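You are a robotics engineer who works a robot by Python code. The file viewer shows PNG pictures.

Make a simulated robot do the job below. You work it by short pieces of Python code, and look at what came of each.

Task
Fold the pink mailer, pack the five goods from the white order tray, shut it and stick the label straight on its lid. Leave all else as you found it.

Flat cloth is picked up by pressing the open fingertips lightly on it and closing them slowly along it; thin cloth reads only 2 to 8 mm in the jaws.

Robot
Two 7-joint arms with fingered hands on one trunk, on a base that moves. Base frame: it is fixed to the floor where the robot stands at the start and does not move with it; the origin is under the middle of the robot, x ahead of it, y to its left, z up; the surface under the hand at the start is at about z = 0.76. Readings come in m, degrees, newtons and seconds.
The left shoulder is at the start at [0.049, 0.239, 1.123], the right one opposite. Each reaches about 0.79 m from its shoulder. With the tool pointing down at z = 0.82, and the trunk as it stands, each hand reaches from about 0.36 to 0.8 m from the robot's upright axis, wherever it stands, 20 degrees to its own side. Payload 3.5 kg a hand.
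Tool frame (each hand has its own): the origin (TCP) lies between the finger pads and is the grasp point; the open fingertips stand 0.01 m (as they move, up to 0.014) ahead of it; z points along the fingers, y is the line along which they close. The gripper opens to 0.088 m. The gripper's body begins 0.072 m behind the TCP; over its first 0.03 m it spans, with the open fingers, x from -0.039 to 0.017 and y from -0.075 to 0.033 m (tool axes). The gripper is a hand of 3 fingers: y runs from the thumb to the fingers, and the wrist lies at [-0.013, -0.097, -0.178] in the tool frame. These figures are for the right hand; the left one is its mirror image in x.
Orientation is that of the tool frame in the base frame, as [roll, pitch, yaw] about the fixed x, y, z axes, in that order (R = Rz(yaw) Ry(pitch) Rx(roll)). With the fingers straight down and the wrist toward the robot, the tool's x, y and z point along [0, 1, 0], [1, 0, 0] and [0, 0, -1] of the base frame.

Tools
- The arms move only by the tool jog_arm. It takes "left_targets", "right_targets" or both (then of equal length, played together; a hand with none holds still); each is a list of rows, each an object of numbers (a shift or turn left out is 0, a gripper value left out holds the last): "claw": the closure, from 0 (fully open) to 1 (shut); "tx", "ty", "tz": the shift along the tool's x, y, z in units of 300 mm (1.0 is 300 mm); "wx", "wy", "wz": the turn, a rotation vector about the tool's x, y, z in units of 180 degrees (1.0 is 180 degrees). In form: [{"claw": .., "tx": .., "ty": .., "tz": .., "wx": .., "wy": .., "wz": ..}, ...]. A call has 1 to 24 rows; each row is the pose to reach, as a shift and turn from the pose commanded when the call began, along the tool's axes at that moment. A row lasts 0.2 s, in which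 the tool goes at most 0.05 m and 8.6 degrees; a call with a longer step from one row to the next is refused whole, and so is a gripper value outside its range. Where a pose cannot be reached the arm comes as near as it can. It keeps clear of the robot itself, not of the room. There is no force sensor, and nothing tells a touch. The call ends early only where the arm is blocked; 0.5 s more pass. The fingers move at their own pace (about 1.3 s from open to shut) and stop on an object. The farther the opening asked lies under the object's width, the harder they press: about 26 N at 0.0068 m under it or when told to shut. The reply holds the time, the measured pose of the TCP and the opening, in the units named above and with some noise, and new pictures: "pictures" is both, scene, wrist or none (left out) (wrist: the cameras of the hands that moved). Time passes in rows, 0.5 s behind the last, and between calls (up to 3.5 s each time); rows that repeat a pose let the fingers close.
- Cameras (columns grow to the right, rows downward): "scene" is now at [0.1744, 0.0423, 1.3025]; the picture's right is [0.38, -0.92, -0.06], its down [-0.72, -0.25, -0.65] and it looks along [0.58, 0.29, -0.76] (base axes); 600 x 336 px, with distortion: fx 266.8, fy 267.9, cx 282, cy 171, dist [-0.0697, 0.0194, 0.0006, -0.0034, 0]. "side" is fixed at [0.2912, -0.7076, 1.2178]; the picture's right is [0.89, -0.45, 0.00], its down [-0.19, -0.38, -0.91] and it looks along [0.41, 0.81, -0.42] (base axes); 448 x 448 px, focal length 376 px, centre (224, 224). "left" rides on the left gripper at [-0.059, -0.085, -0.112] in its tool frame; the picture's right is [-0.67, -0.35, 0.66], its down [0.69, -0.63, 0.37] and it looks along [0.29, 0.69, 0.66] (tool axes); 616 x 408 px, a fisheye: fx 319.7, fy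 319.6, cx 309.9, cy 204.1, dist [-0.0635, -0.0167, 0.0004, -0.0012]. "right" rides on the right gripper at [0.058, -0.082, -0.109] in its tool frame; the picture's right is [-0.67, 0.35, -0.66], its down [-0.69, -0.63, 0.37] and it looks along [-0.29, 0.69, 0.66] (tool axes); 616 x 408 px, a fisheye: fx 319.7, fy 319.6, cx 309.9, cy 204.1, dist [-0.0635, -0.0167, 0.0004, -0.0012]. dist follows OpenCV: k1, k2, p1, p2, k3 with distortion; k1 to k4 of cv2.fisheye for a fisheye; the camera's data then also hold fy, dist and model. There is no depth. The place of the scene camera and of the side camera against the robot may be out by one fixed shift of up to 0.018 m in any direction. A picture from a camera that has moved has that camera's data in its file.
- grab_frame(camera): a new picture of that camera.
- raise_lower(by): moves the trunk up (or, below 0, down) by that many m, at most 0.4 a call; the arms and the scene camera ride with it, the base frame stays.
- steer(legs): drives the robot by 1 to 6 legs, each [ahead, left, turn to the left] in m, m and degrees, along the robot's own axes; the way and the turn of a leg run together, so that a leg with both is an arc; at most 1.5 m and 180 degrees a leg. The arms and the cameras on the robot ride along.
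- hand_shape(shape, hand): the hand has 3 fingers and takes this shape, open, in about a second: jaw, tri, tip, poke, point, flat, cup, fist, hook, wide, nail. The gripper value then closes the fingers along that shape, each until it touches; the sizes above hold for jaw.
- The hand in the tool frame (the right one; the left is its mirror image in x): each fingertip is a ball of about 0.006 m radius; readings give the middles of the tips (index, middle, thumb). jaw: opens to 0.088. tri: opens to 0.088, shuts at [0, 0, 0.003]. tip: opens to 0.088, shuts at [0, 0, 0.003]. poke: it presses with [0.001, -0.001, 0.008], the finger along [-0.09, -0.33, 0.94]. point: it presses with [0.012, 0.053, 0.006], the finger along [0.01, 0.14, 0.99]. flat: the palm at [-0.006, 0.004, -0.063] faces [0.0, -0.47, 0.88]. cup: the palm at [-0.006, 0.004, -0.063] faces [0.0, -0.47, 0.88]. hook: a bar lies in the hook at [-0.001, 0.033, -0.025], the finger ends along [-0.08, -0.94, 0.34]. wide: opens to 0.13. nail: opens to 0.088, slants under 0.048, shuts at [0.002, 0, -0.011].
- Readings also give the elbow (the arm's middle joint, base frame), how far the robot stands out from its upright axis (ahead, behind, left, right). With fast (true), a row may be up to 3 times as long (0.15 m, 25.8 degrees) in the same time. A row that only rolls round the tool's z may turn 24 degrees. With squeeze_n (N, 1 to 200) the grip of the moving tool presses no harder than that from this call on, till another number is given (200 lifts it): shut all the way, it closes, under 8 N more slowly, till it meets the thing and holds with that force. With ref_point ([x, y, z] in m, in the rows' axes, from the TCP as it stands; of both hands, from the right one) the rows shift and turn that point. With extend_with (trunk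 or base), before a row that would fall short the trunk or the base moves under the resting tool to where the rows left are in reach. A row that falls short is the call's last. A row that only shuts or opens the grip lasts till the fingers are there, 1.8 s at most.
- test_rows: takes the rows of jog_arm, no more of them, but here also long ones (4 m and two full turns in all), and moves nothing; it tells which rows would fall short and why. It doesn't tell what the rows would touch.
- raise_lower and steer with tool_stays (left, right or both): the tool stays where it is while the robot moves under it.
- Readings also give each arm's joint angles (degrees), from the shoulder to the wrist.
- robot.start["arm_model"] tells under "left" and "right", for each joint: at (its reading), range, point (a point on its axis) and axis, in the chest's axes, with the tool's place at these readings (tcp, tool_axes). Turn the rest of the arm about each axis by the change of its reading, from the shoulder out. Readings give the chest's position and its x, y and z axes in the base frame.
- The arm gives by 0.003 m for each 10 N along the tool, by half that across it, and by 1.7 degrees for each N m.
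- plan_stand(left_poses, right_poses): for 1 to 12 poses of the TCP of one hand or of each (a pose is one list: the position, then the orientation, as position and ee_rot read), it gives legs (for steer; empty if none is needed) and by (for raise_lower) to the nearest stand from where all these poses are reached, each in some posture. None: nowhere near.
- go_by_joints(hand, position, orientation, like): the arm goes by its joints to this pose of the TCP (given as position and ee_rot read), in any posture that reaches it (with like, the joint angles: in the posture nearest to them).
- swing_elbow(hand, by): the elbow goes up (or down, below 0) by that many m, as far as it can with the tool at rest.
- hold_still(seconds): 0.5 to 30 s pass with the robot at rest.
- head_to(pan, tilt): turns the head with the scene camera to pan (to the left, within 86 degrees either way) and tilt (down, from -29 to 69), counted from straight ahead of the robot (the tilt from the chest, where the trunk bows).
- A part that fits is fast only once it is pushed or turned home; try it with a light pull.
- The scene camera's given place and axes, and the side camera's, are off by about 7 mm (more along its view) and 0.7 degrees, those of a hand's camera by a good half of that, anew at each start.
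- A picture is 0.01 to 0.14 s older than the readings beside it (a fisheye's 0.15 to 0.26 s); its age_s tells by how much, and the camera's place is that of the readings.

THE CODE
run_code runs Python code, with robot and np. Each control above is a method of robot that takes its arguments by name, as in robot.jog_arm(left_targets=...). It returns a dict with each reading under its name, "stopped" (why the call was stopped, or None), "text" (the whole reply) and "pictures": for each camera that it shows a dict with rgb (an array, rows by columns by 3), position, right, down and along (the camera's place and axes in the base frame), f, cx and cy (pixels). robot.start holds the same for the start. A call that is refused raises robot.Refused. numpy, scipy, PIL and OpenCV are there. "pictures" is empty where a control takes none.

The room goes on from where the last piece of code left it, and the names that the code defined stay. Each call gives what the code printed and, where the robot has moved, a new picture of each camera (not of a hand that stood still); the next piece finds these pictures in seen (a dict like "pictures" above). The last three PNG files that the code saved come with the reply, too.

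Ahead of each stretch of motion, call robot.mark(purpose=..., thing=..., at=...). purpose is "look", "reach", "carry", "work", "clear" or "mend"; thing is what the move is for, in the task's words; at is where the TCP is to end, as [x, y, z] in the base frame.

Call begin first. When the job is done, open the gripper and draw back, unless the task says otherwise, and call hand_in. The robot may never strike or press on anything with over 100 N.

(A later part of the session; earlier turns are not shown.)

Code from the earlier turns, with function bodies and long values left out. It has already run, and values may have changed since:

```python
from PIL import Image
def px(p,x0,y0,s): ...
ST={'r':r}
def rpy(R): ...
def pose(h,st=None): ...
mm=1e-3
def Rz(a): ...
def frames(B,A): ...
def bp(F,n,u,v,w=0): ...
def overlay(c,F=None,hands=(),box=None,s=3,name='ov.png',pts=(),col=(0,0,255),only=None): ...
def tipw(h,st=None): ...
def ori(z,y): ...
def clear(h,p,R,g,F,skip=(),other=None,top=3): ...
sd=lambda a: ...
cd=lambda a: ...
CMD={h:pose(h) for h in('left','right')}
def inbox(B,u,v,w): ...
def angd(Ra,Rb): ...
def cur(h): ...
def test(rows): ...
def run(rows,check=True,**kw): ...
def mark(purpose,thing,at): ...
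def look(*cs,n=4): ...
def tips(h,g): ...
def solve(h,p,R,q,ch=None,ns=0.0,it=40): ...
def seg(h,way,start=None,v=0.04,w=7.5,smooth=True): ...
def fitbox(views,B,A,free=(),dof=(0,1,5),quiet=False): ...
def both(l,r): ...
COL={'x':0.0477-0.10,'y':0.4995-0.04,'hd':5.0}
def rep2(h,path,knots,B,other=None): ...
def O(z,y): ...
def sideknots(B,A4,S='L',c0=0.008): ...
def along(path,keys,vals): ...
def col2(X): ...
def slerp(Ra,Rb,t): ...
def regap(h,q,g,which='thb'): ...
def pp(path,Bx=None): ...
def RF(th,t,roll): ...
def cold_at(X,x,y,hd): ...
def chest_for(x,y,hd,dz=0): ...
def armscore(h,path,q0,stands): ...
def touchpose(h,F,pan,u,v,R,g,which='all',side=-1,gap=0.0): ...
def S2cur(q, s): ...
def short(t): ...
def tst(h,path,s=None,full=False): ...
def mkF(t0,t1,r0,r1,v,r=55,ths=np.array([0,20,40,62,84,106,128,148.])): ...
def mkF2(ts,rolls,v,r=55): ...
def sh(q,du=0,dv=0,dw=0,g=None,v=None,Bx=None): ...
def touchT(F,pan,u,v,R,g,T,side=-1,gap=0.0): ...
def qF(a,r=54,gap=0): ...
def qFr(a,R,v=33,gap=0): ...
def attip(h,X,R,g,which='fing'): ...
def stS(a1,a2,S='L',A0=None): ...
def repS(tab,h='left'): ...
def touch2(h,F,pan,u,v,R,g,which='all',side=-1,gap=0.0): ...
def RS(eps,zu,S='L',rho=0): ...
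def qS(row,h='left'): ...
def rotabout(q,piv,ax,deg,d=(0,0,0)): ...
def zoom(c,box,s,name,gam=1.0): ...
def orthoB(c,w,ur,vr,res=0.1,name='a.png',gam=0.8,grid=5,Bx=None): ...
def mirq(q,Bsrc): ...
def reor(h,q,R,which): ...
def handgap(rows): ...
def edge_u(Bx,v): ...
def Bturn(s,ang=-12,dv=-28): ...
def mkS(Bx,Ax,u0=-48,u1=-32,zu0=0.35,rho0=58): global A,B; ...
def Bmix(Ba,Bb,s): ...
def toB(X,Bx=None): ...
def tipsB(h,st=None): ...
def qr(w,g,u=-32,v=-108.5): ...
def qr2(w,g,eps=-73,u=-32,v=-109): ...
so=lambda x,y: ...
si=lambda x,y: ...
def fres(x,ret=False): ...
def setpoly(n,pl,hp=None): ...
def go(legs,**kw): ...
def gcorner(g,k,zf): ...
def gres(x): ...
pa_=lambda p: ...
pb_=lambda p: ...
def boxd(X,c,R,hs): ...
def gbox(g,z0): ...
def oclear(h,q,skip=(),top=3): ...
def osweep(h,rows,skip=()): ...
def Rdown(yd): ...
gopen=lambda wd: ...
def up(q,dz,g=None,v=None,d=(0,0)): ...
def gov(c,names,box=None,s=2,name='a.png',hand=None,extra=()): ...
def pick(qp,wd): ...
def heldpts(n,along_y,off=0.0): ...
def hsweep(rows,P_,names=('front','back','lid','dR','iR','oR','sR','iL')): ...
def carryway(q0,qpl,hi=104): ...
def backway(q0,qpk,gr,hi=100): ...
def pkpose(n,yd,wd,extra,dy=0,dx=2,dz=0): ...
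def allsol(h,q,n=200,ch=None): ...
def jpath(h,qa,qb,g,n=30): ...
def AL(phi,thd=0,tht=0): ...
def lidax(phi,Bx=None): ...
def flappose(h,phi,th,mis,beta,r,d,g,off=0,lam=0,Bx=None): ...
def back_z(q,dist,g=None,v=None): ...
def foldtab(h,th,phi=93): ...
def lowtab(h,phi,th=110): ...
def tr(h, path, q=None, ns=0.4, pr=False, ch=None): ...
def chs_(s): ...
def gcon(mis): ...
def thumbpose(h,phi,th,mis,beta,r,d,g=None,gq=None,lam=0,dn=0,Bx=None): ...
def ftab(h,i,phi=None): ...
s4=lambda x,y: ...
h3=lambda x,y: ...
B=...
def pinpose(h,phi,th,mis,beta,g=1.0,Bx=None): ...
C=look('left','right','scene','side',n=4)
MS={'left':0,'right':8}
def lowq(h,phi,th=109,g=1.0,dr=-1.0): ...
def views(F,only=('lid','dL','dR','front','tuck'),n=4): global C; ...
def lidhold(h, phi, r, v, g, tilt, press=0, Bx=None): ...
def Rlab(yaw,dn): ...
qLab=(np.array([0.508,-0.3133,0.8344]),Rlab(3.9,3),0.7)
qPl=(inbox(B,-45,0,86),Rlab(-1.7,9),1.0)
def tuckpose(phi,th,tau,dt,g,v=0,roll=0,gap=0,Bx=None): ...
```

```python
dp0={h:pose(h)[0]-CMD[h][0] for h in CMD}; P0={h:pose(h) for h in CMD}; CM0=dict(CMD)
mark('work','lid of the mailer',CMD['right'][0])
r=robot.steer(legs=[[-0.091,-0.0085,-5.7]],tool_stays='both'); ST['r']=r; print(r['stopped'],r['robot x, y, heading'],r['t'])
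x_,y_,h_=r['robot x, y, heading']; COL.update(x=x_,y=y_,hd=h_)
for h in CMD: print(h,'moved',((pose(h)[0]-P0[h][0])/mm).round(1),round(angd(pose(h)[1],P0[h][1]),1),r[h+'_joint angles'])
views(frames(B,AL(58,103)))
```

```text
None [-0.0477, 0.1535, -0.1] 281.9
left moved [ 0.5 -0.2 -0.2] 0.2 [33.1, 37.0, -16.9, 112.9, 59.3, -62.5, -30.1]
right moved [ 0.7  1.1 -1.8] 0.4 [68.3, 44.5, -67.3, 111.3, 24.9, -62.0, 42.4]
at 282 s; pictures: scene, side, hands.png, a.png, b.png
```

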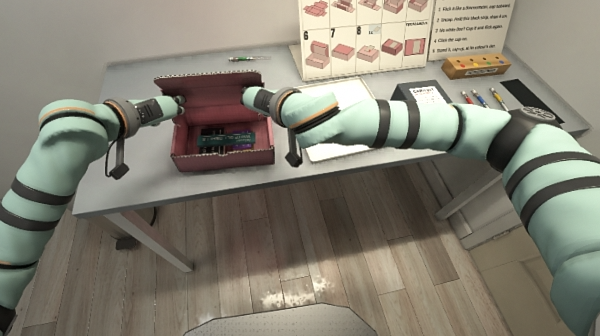

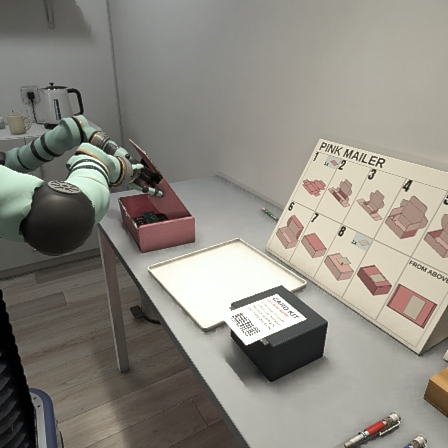

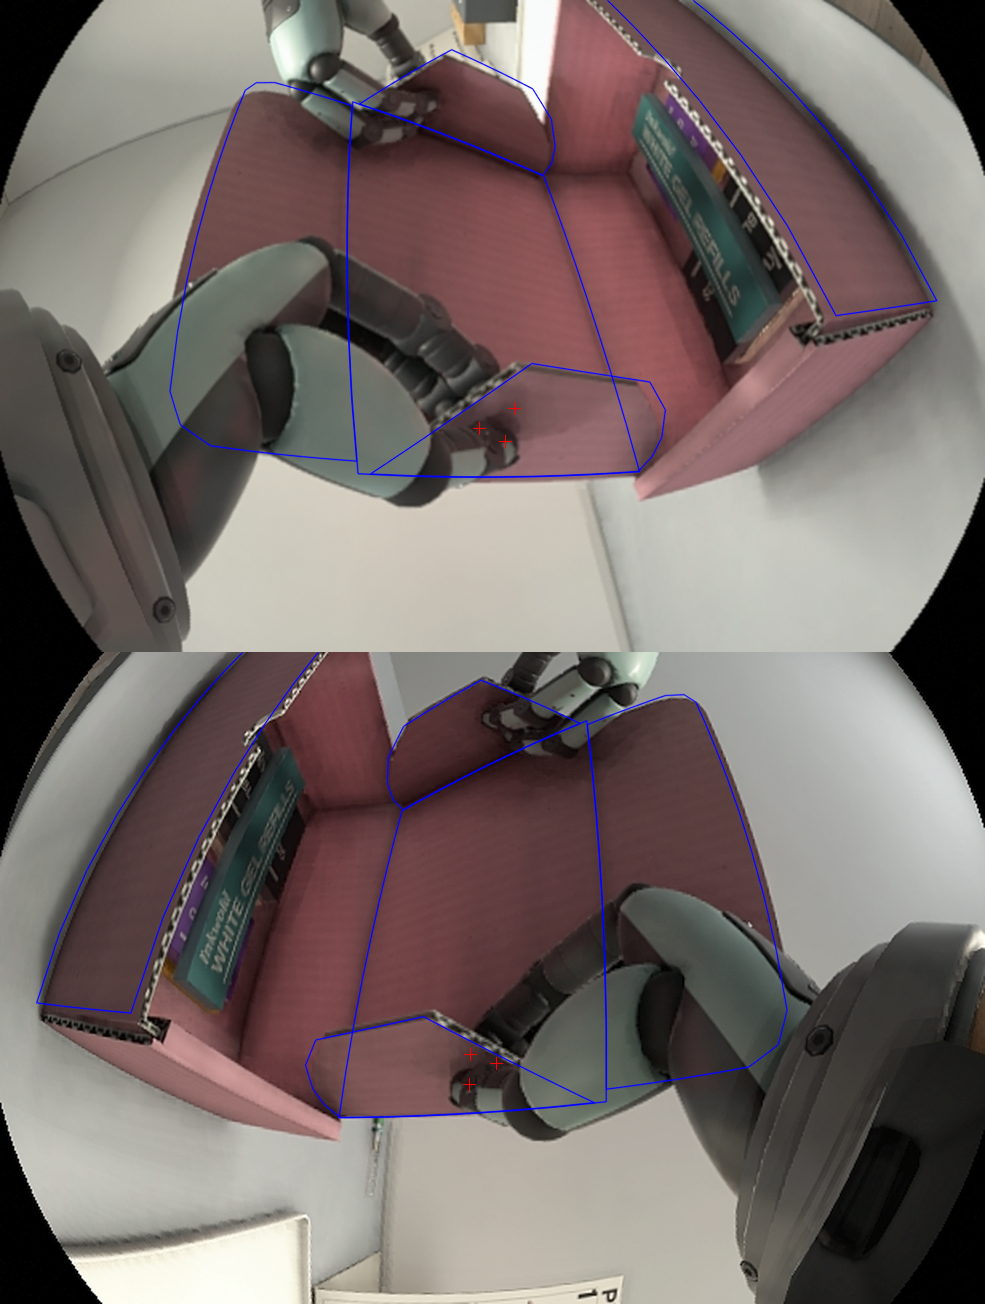

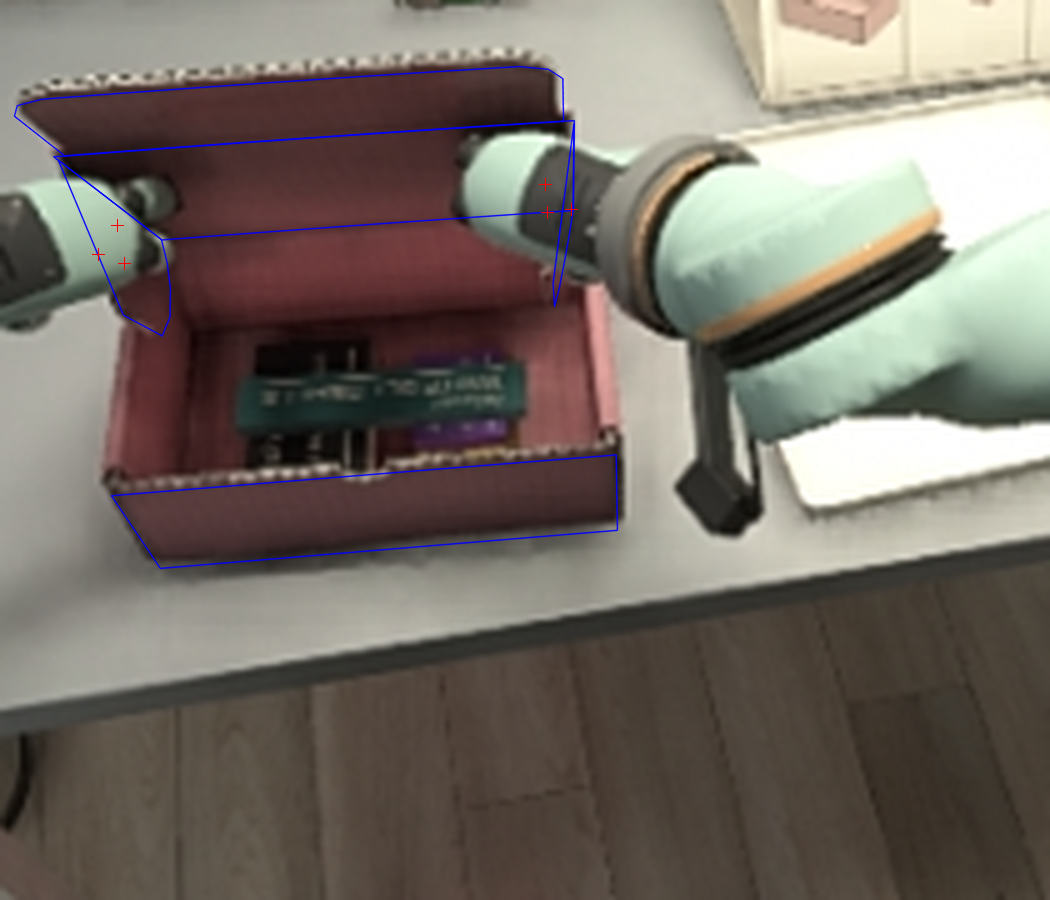

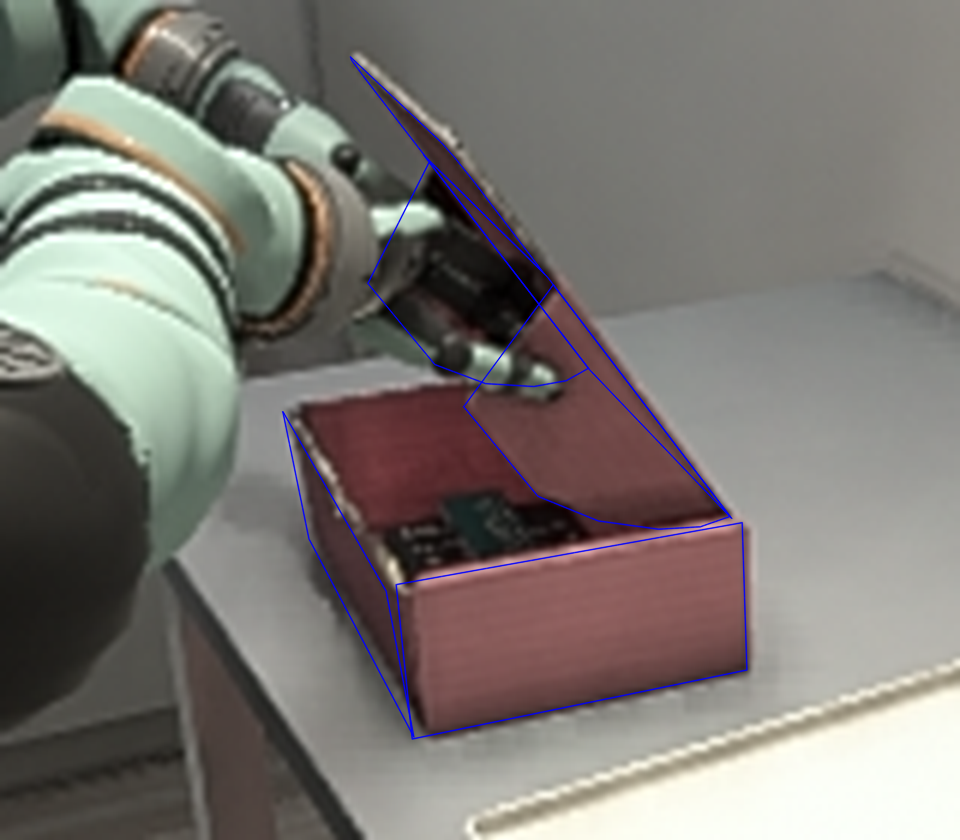

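```python
rows={}
for h in('left','right'):
    MS[h]=0 if h=='left' else 4
    rows[h]=seg(h,[lowq(h,50)+(0.011,),lowq(h,42,107)+(0.011,),lowq(h,36,100)+(0.009,),lowq(h,33,92)+(0.006,)])
rows=both(rows['left'],rows['right']); print(len(rows['left']),[clear(h,*rows[h][-1],frames(B,AL(33,90)),skip=('dL','dR'),top=3) for h in rows])
mark('work','lid of the mailer',rows['right'][-1][0]); run(rows)
for h in rows: print(h,tipsB(h).round(0).tolist(),ST['r'][h+'_fingertips'])
def views(F,only=('lid','dL','dR','front','tuck'),n=4):
    global C
    C=look('left','right','scene','side',n=n)
    a=overlay(C['left'],F,(),None,1.6,None,pts=list(tipw('left')),only=only); b=overlay(C['right'],F,(),None,1.6,None,pts=list(tipw('right')),only=only)
    Image.fromarray((255*(np.vstack([a,b])/255)**0.8).astype(np.uint8)).save('hands.png')
    overlay(C['scene'],F,(),(130,50,320,200),6,'a.png',only=only,pts=list(tipw('left'))+list(tipw('right')))
    overlay(C['side'],F,(),(80,140,220,270),8,'b.png',only=only+('oR',))
views(frames(B,AL(34,90)))
```

```text
9 [[(15.3, 'lid', 'mid'), (17.3, 'iL', 'idx'), (17.3, 'sL', 'idx')], [(10.2, 'lid', 'mid'), (11.8, 'tuck', 'mid'), (16.4, 'tuck', 'palm')]]
left p [0.511 0.317 0.86 ] dp mm [0.1 1.3 0.5] dR 0.6 w 0.0046 q [23.3, 46.3, -26.8, 112.8, 49.3, -27.2, -63.7]
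right p [0.506 0.118 0.863] dp mm [-0.   0.6  0.8] dR 0.4 w 0.0072 q [61.5, 47.2, -76.8, 112.6, -9.6, -49.9, 33.2]
t 284.6 chest [-0.0198, 0.1524, 1.1215] None
left [[-32.0, 97.0, 91.0], [-26.0, 95.0, 106.0], [-29.0, 107.0, 98.0]] [[-0.007, 0.0032, 0.0015], [0.0084, 0.0056, 0.0016], [0.0006, -0.0067, 0.0018]]
right [[-29.0, -95.0, 100.0], [-25.0, -92.0, 110.0], [-27.0, -106.0, 104.0]] [[0.0018, 0.0031, 0.0006], [-0.0086, 0.0078, 0.001], [-0.0033, -0.0071, 0.0012]]
at 285 s; pictures: scene, right, left, side, hands.png, a.png, b.png
```

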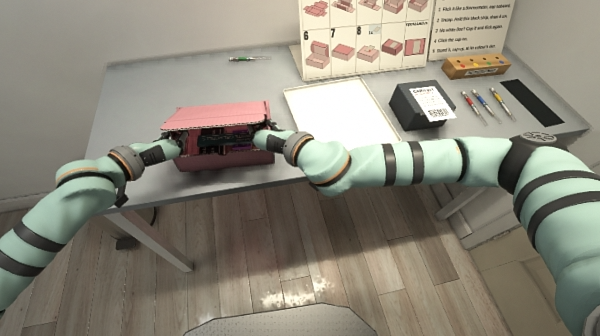

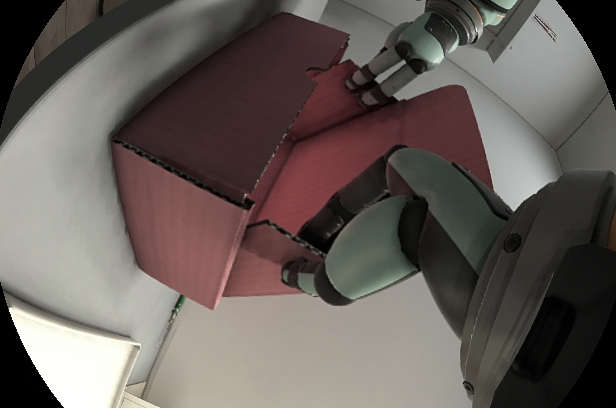

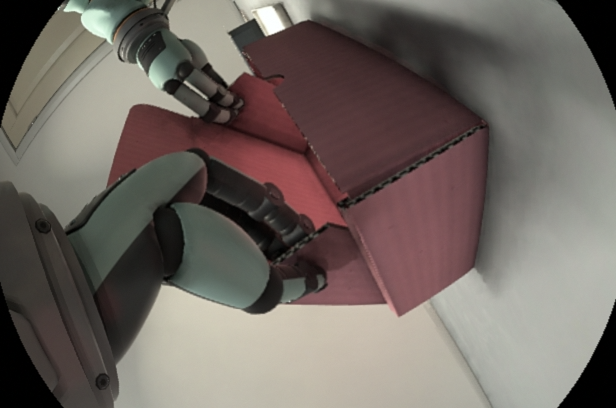

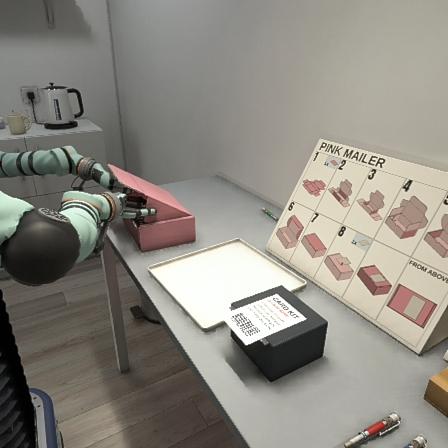

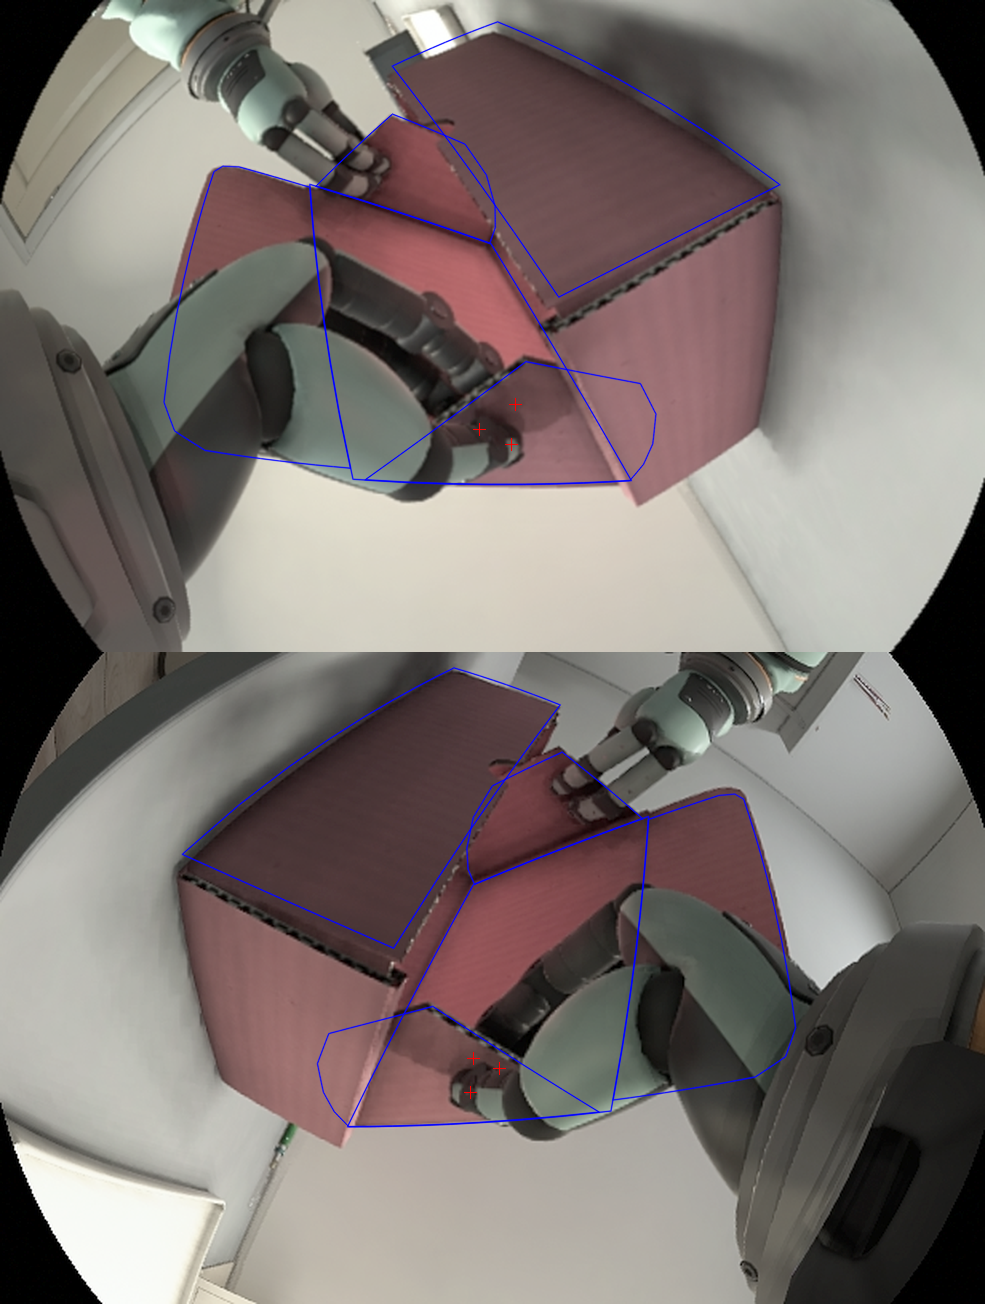

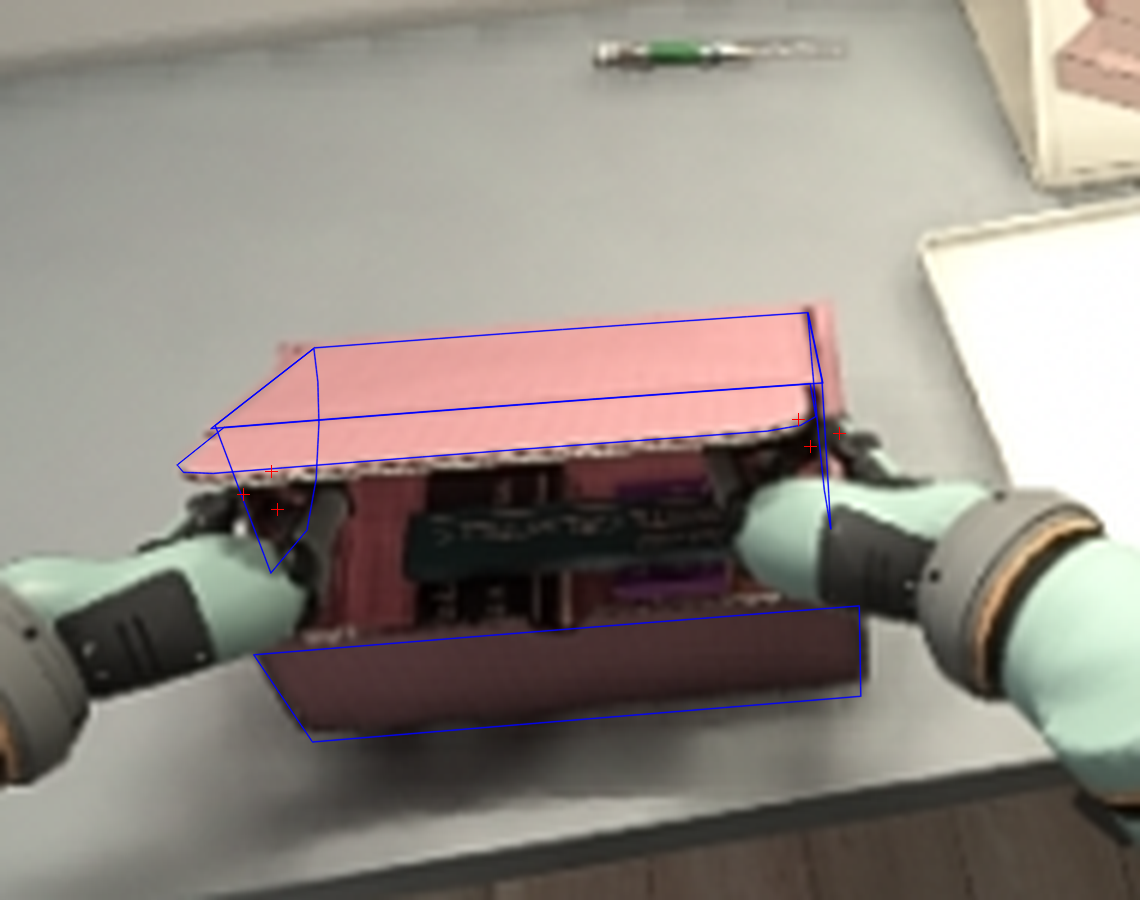

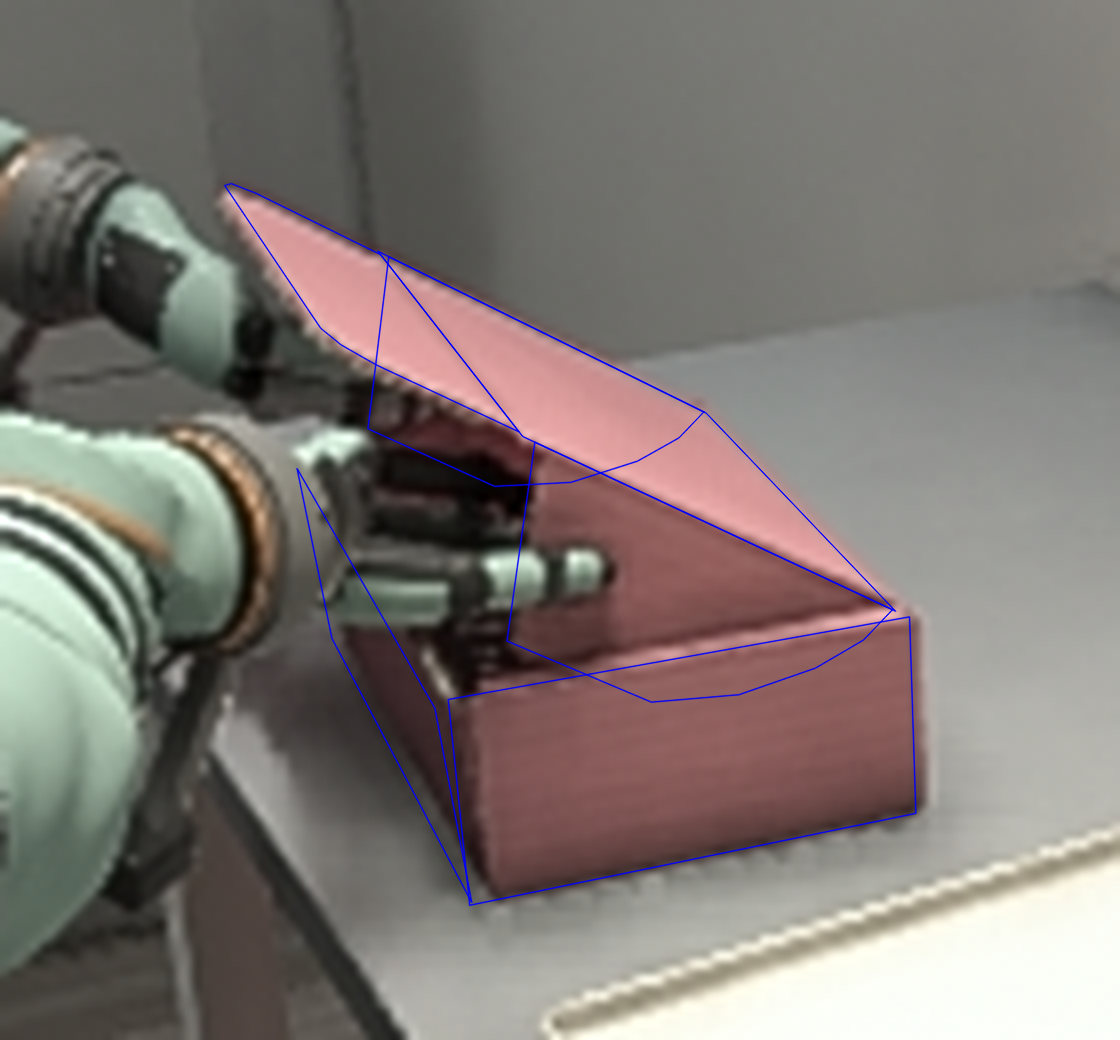

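```python
hL=lambda x,y:px((x,y),0,0,1.6); hR=lambda x,y:px((x,y-652),0,0,1.6); s8=lambda x,y:px((x,y),80,140,8); s6=lambda x,y:px((x,y),130,50,6)
VW=[(C['left'],{('base',-73.5,110.5):hL(780,197),('base',73.5,110.5):hL(758,428),('oL',73.3,181):hL(638,505),('base',-73.5,-110):hL(492,30),('lid',278.7,-100):hL(312,187),('dL',251.3,159):hL(526,357),('front',-140,108):hL(548,312),('front',-140,-108):hL(390,72)}),
(C['right'],{('base',-73.5,-110.5):hR(180,872),('base',73.5,-110.5):hR(222,1082),('oR',73.3,-181):hR(342,1146),('base',-73.5,110):hR(455,672),('lid',278.7,100):hR(647,813),('dR',251.3,-159):hR(430,1005),('tuck',337,88):hR(738,789),('front',-140,-108):hR(403,962),('front',-140,108):hR(561,708)}),
(C['side'],{('base',-73.5,-110.5):s8(495,897),('base',73.5,-110.5):s8(926,806),('tuck',339,86):s8(219,193),('oR',73.3,-181):s8(920,613)}),
(C['scene'],{('tuck',340.3,0):s6(495,458),('lid',278.7,100):s6(208,433),('lid',141.1,100):s6(312,346),('lid',141.1,-100):s6(806,308)})]
Bo=B; B,A11=fitbox(VW,B,AL(34,90),free=('back','lid','front','tuck'))
print('phi',180-A11['back']-A11['lid'])
Fq=frames(B,A11); print('hinge',toB(bp(Fq,'lid',141.1,0)).round(1),'K',toB(bp(Fq,'lid',278.7,0)).round(1),'tip',toB(bp(Fq,'tuck',340.3,0)).round(1),'front top',toB(bp(Fq,'front',-140,0)).round(1))
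```

```text
box [0.543 0.216 0.761] rpy [ 0.   0.  -1.1] {'back': 94.9, 'lid': 51.4, 'ebL': 90.0, 'ebR': 90.0, 'oL': 90.0, 'front': 85.2, 'efL': 90.0, 'efR': 90.0, 'sL': 90.0, 'iL': 90.0, 'oR': 90.0, 'sR': 90.0, 'iR': 90.0, 'dL': 90.0, 'dR': 90.0, 'tuck': 1.6} res [ 3.7  1.   0.7  4.8  2.   0.6 10.1  4.   1.2  1.5  1.8  1.   1.4  0.3  1.3  8.7  2.   1.   1.   0.2  0.9  0.7  0.6  0.9  0.8]
phi 33.748372058338965
hinge [[66.5  0.  68.5]] K [[-47.9   0.  145. ]] tip [[-100.     0.   177.7]] front top [[-78.    0.   67.4]]
at 285 s; pictures: none, as the robot has not moved
```

```python
Ab=dict(A11); phiN=33.7; F=frames(B,dict(A11))
TLH=np.array([[-0.005,0.0275,0.004],[0.009,0.028,0.003],[0,-0.0285,0.002]])
def lidhold(h,phi,r,v,g,tilt,press=0,Bx=None,T=None):
    s=1 if h=='left' else -1; H,er,ev,en=lidax(phi,Bx); T=tips(h,g) if T is None else T
    R0=(Bx or B)[1]@ori((sd(tilt),0,-cd(tilt)),(0,-s,0))
    ys=np.linspace(-15,15,121); k=np.argmin([abs(((Rz(a)@R0)@(T[0]-T[2]))@en) for a in ys]); R=Rz(ys[k])@R0
    X=H+(r*er+v*ev-7.25*en)*mm-np.array([0,0,press*mm])
    return (X-R@(T[0]+T[2])/2,R,g)
qH=lidhold('left',phiN,28,12,0.5,3,0,T=TLH); print(toB(qH[0]),rpy(qH[1]),clear('left',*qH,F,top=4))
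q0=cur('left'); q1=up(q0,0,g=0.8); q2=back_z(q1,34,v=0.018)
q3=(inbox(B,-52,172,128),slerp(q0[1],qH[1],0.3),0.6); q4=(inbox(B,10,150,150),slerp(q0[1],qH[1],0.7),0.5); q5=(inbox(B,44,40,122),qH[1],0.5)
wy=[q2,q3,q4,q5,up(qH,8,v=0.02),up(qH,-3,v=0.006)]
ll=[q1,q1]+seg('left',wy,start=q1); print(len(ll),test({'left':ll}))
print([(i,clear('left',*q,F,top=1)[0]) for i,q in enumerate(ll)]); print(tr('left',[q0]+wy)); print(min(handgap(both(ll,[cur('right')]))))
```

```text
[[49.642 11.851 93.212]] [180.     -3.      7.359] [(0.4, 'lid', 'thb'), (1.6, 'lid', 'idx'), (9.6, 'lid', 'mid'), (15.7, 'back', 'mid')]
17 every row is in reach
[(0, (6.5, 'dL', 'thb')), (1, (6.5, 'dL', 'thb')), (2, (7.2, 'dL', 'thb')), (3, (12.2, 'dL', 'mid')), (4, (2.9, 'dL', 'mid')), (5, (18.5, 'tuck', 'mid')), (6, (27.1, 'lid', 'mid')), (7, (29.1, 'lid', 'mid')), (8, (32.6, 'lid', 'idx')), (9, (32.9, 'lid', 'idx')), (10, (29.9, 'dL', 'idx')), (11, (28.8, 'lid', 'idx')), (12, (23.1, 'lid', 'thb')), (13, (16.1, 'lid', 'thb')), (14, (7.9, 'lid', 'thb')), (15, (1.9, 'lid', 'thb')), (16, (-2.1, 'lid', 'thb'))]
(array([ 76.,  29., -49.,  49., 117., -80., -37.]), np.float64(0.0), 24, array([0.32, 0.44, 1.04]))
89
at 285 s; pictures: scene, side
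```

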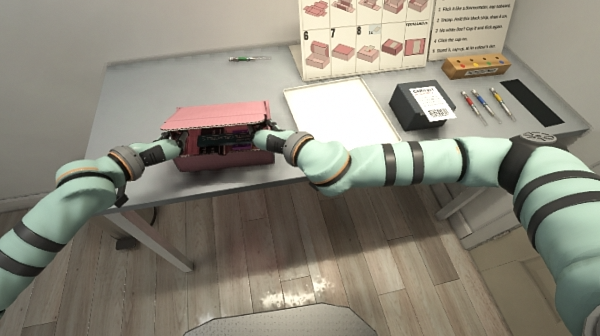

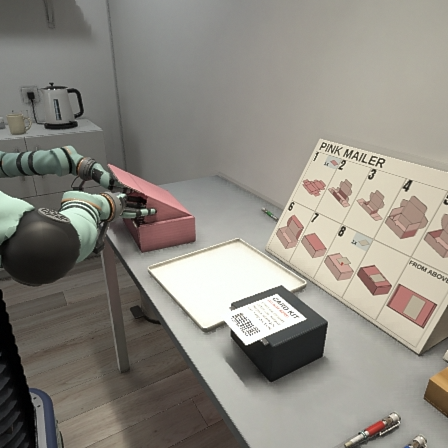

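```python
q2=back_z(q1,44,v=0.02); q3=(inbox(B,-68,172,126),slerp(q0[1],qH[1],0.3),0.6); q4=(inbox(B,5,152,150),slerp(q0[1],qH[1],0.7),0.5)
wy=[q2,q3,q4,q5,up(qH,8,v=0.02),up(qH,-3,v=0.006)]
ll=[q1,q1]+seg('left',wy,start=q1); cl=[clear('left',*q,F,top=1)[0][0] for q in ll]; print(cl)
if min(cl[:-3])>6:
    mark('reach','lid of the mailer',qH[0]); run({'left':ll})
    print(tipsB('left').round(1),ST['r']['left_fingertips'],tipsB('right').round(1))
    views(F)
```

```text
[6.5, 6.5, 7.7, 17.8, 14.2, 14.7, 28.1, 25.6, 27.7, 31.0, 31.8, 28.4, 27.5, 22.1, 15.2, 7.4, 1.7, -2.1]
left p [0.596 0.227 0.856] dp mm [ 2.7 -0.3  4.3] dR 0.2 w 0.0433 q [76.4, 29.4, -49.2, 49.7, 116.3, -79.8, -36.9]
t 289.5 chest [-0.0213, 0.1514, 1.1234] None
[[ 51.6 -17.   91.3]
 [ 65.7 -13.3  91.2]
 [ 50.2  40.5  92.5]] [[-0.0051, 0.0282, 0.0029], [0.0094, 0.0266, 0.0038], [0.002, -0.0289, 0.0022]] [[ -34.   -97.5   97.5]
 [ -28.7  -94.9  108.9]
 [ -31.9 -106.7  102.2]]
at 290 s; pictures: scene, right, left, side, hands.png, a.png, b.png
```

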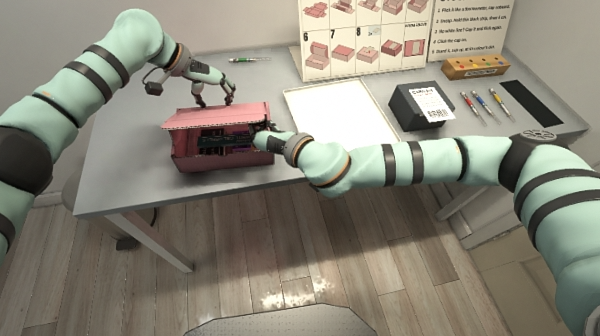

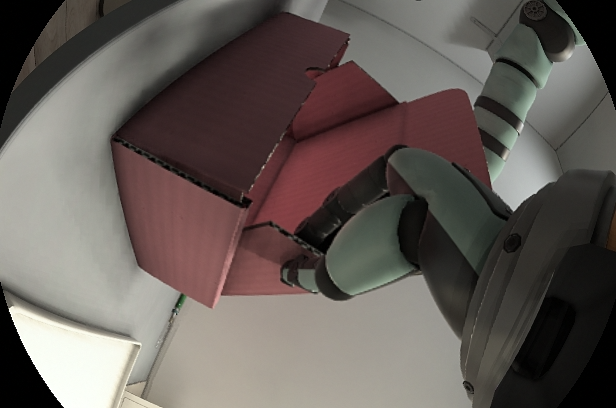

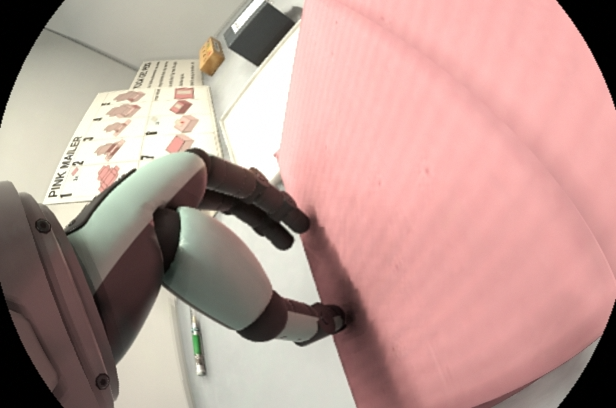

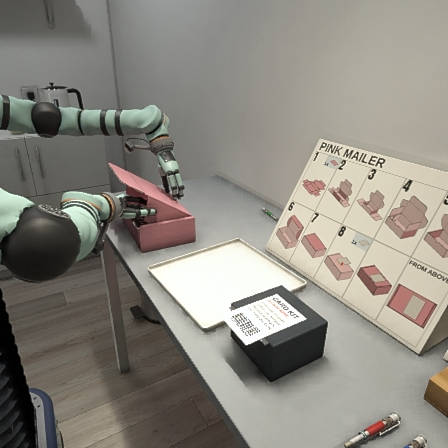

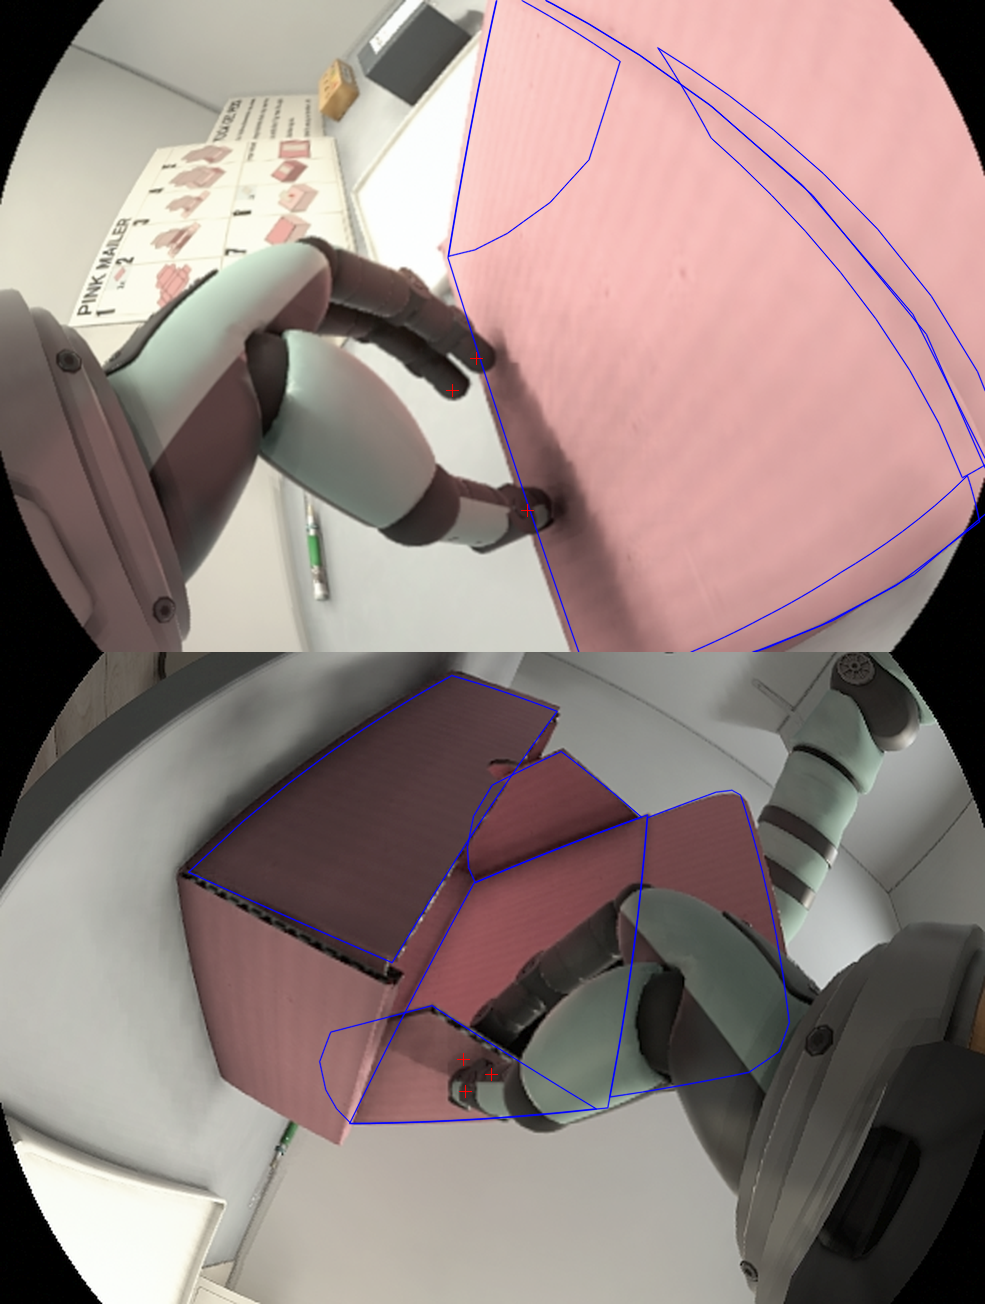

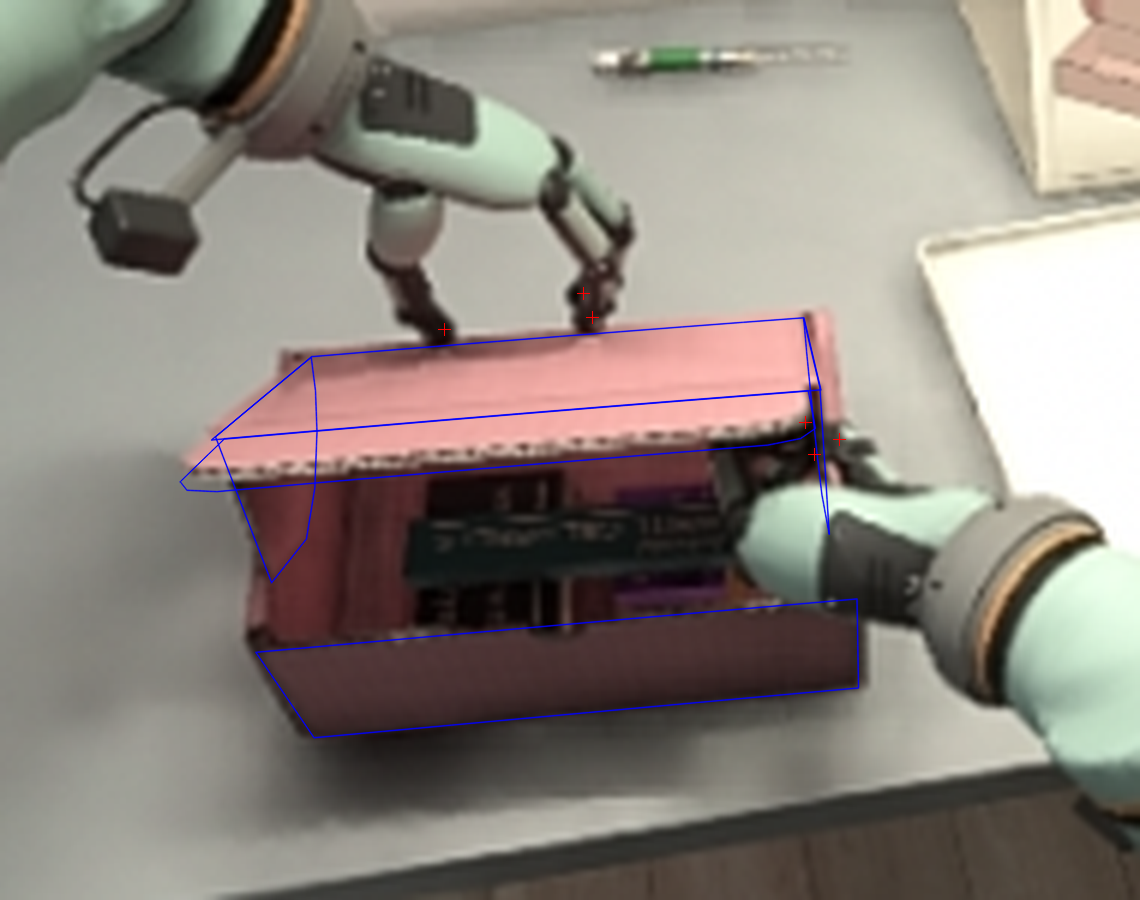

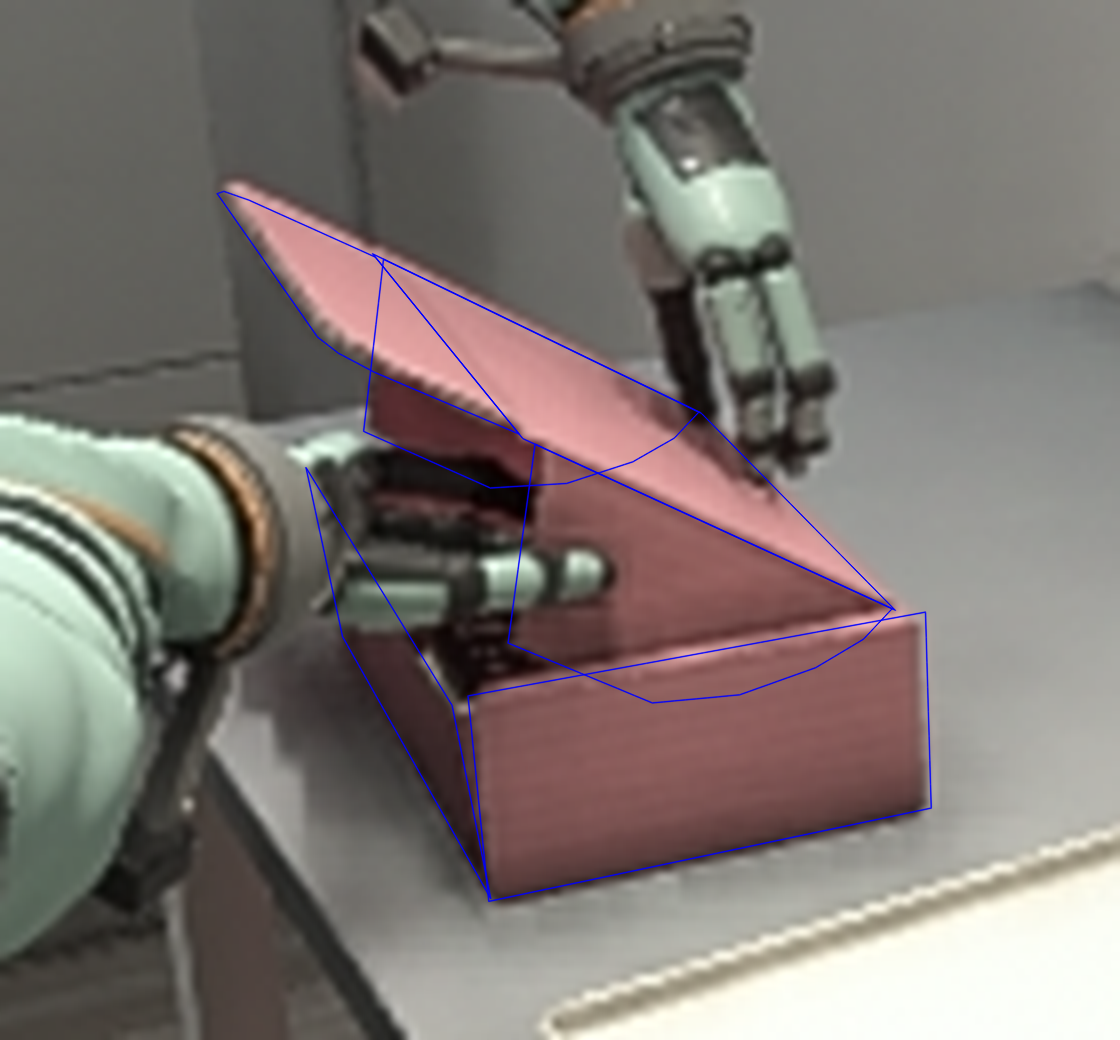

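```python
qL=sh(cur('left'),-2.5,0,-6.5)
q0=cur('right'); q1=up(q0,0,g=0.8); q2=back_z(q1,44,v=0.02)
qT=tuckpose(34.5,0,0,42,0.79,-12,20,gap=14)
q3=(inbox(B,-76,-168,132),slerp(q0[1],qT[1],0.25),0.79); q4=(inbox(B,-92,-140,205),slerp(q0[1],qT[1],0.6),0.79); q5=(inbox(B,-88,-55,215),slerp(q0[1],qT[1],0.92),0.79)
wy=[q2,q3,q4,q5,qT+(0.025,)]
rr=[q1,q1]+seg('right',wy,start=q1); cl=[clear('right',*q,F,top=1)[0][0] for q in rr]; print(len(rr),cl,test({'right':rr}),min(handgap(both([qL],rr))),tr('right',[q0]+wy))
mark('work','lid of the mailer',qL[0]); run({'left':[sh(qL,1,0,3),qL]}); print(tipsB('left').round(1),ST['r']['left_fingertips'])
```

```text
18 [7.0, 7.0, 8.3, 17.3, 14.4, 6.7, 25.6, 31.3, 31.2, 35.5, 39.1, 38.6, 33.7, 31.7, 26.0, 27.0, 19.7, 3.5] every row is in reach 73 (array([  81.,   26.,  -57.,  102.,   79., -110.,   99.]), np.float64(0.0), 12, array([ 0.33, -0.12,  1.06]))
left p [0.593 0.227 0.856] dp mm [ 1.9 -0.  10.6] dR 0.7 w 0.0441 q [76.3, 29.5, -49.4, 50.3, 115.7, -79.5, -36.6]
t 290.4 chest [-0.0222, 0.152, 1.1239] None
[[ 49.7 -15.5  90.7]
 [ 62.4 -13.   90.9]
 [ 47.6  41.4  92.9]] [[-0.0035, 0.0272, 0.0032], [0.0094, 0.0266, 0.0038], [0.0028, -0.0294, 0.0018]]
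at 290 s; pictures: scene, side
```

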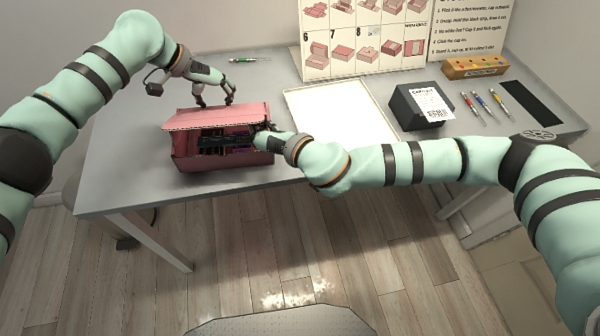

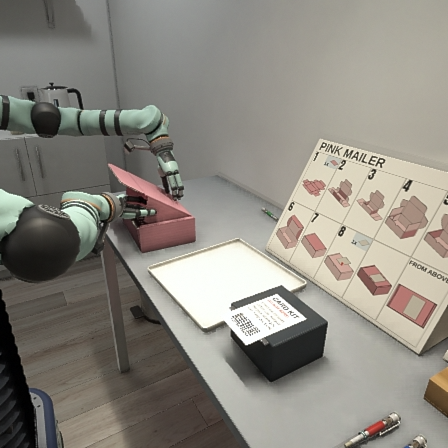

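```python
qL=sh(cur('left'),0,0,5.5)
qT=up(tuckpose(34.5,0,0,42,0.79,-12,20),30)
q2=back_z(q1,48,v=0.02); q3=(inbox(B,-82,-170,130),slerp(q0[1],qT[1],0.25),0.79); q4=(inbox(B,-94,-140,205),slerp(q0[1],qT[1],0.6),0.79); q5=(inbox(B,-88,-60,218),slerp(q0[1],qT[1],0.92),0.79)
wy=[q2,q3,q4,q5,qT+(0.03,)]
rr=[q0,q1,q1]+seg('right',wy,start=q1); cl=[clear('right',*q,F,top=1)[0][0] for q in rr]; print(len(rr),cl)
if min(cl[1:])>6:
    mark('reach','tuck flap of the lid',qT[0]); run(both([qL],rr))
    print(tipsB('left').round(1),tipsB('right').round(1),ST['r']['right_fingertips'])
    views(F)
```

```text
19 [-1.2, 7.0, 7.0, 8.1, 18.5, 17.9, 10.5, 23.3, 32.8, 33.6, 34.5, 38.3, 39.0, 36.1, 33.4, 31.2, 29.6, 28.7, 22.9]
left p [0.591 0.23  0.85 ] dp mm [ 0.5  2.4 -0.1] dR 0.2 w 0.0429 q [75.6, 30.3, -49.2, 52.1, 115.8, -79.3, -35.8]
right p [0.45  0.204 0.97 ] dp mm [-1.2  0.7 -0.2] dR 0.2 w 0.0187 q [84.7, 27.9, -56.7, 105.4, 84.1, -112.8, 103.2]
t 295.5 chest [-0.0186, 0.151, 1.1226] None
[[ 47.1 -13.8  86.1]
 [ 61.  -10.7  85.8]
 [ 43.6  41.3  85.5]] [[ -81.7   -5.6  205.3]
 [ -75.9  -18.8  206.1]
 [-108.5  -20.4  206.6]] [[0.0044, 0.0142, 0.0036], [-0.0099, 0.0151, 0.0028], [-0.0003, -0.0161, 0.0023]]
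at 296 s; pictures: scene, right, left, side, hands.png, a.png, b.png
```

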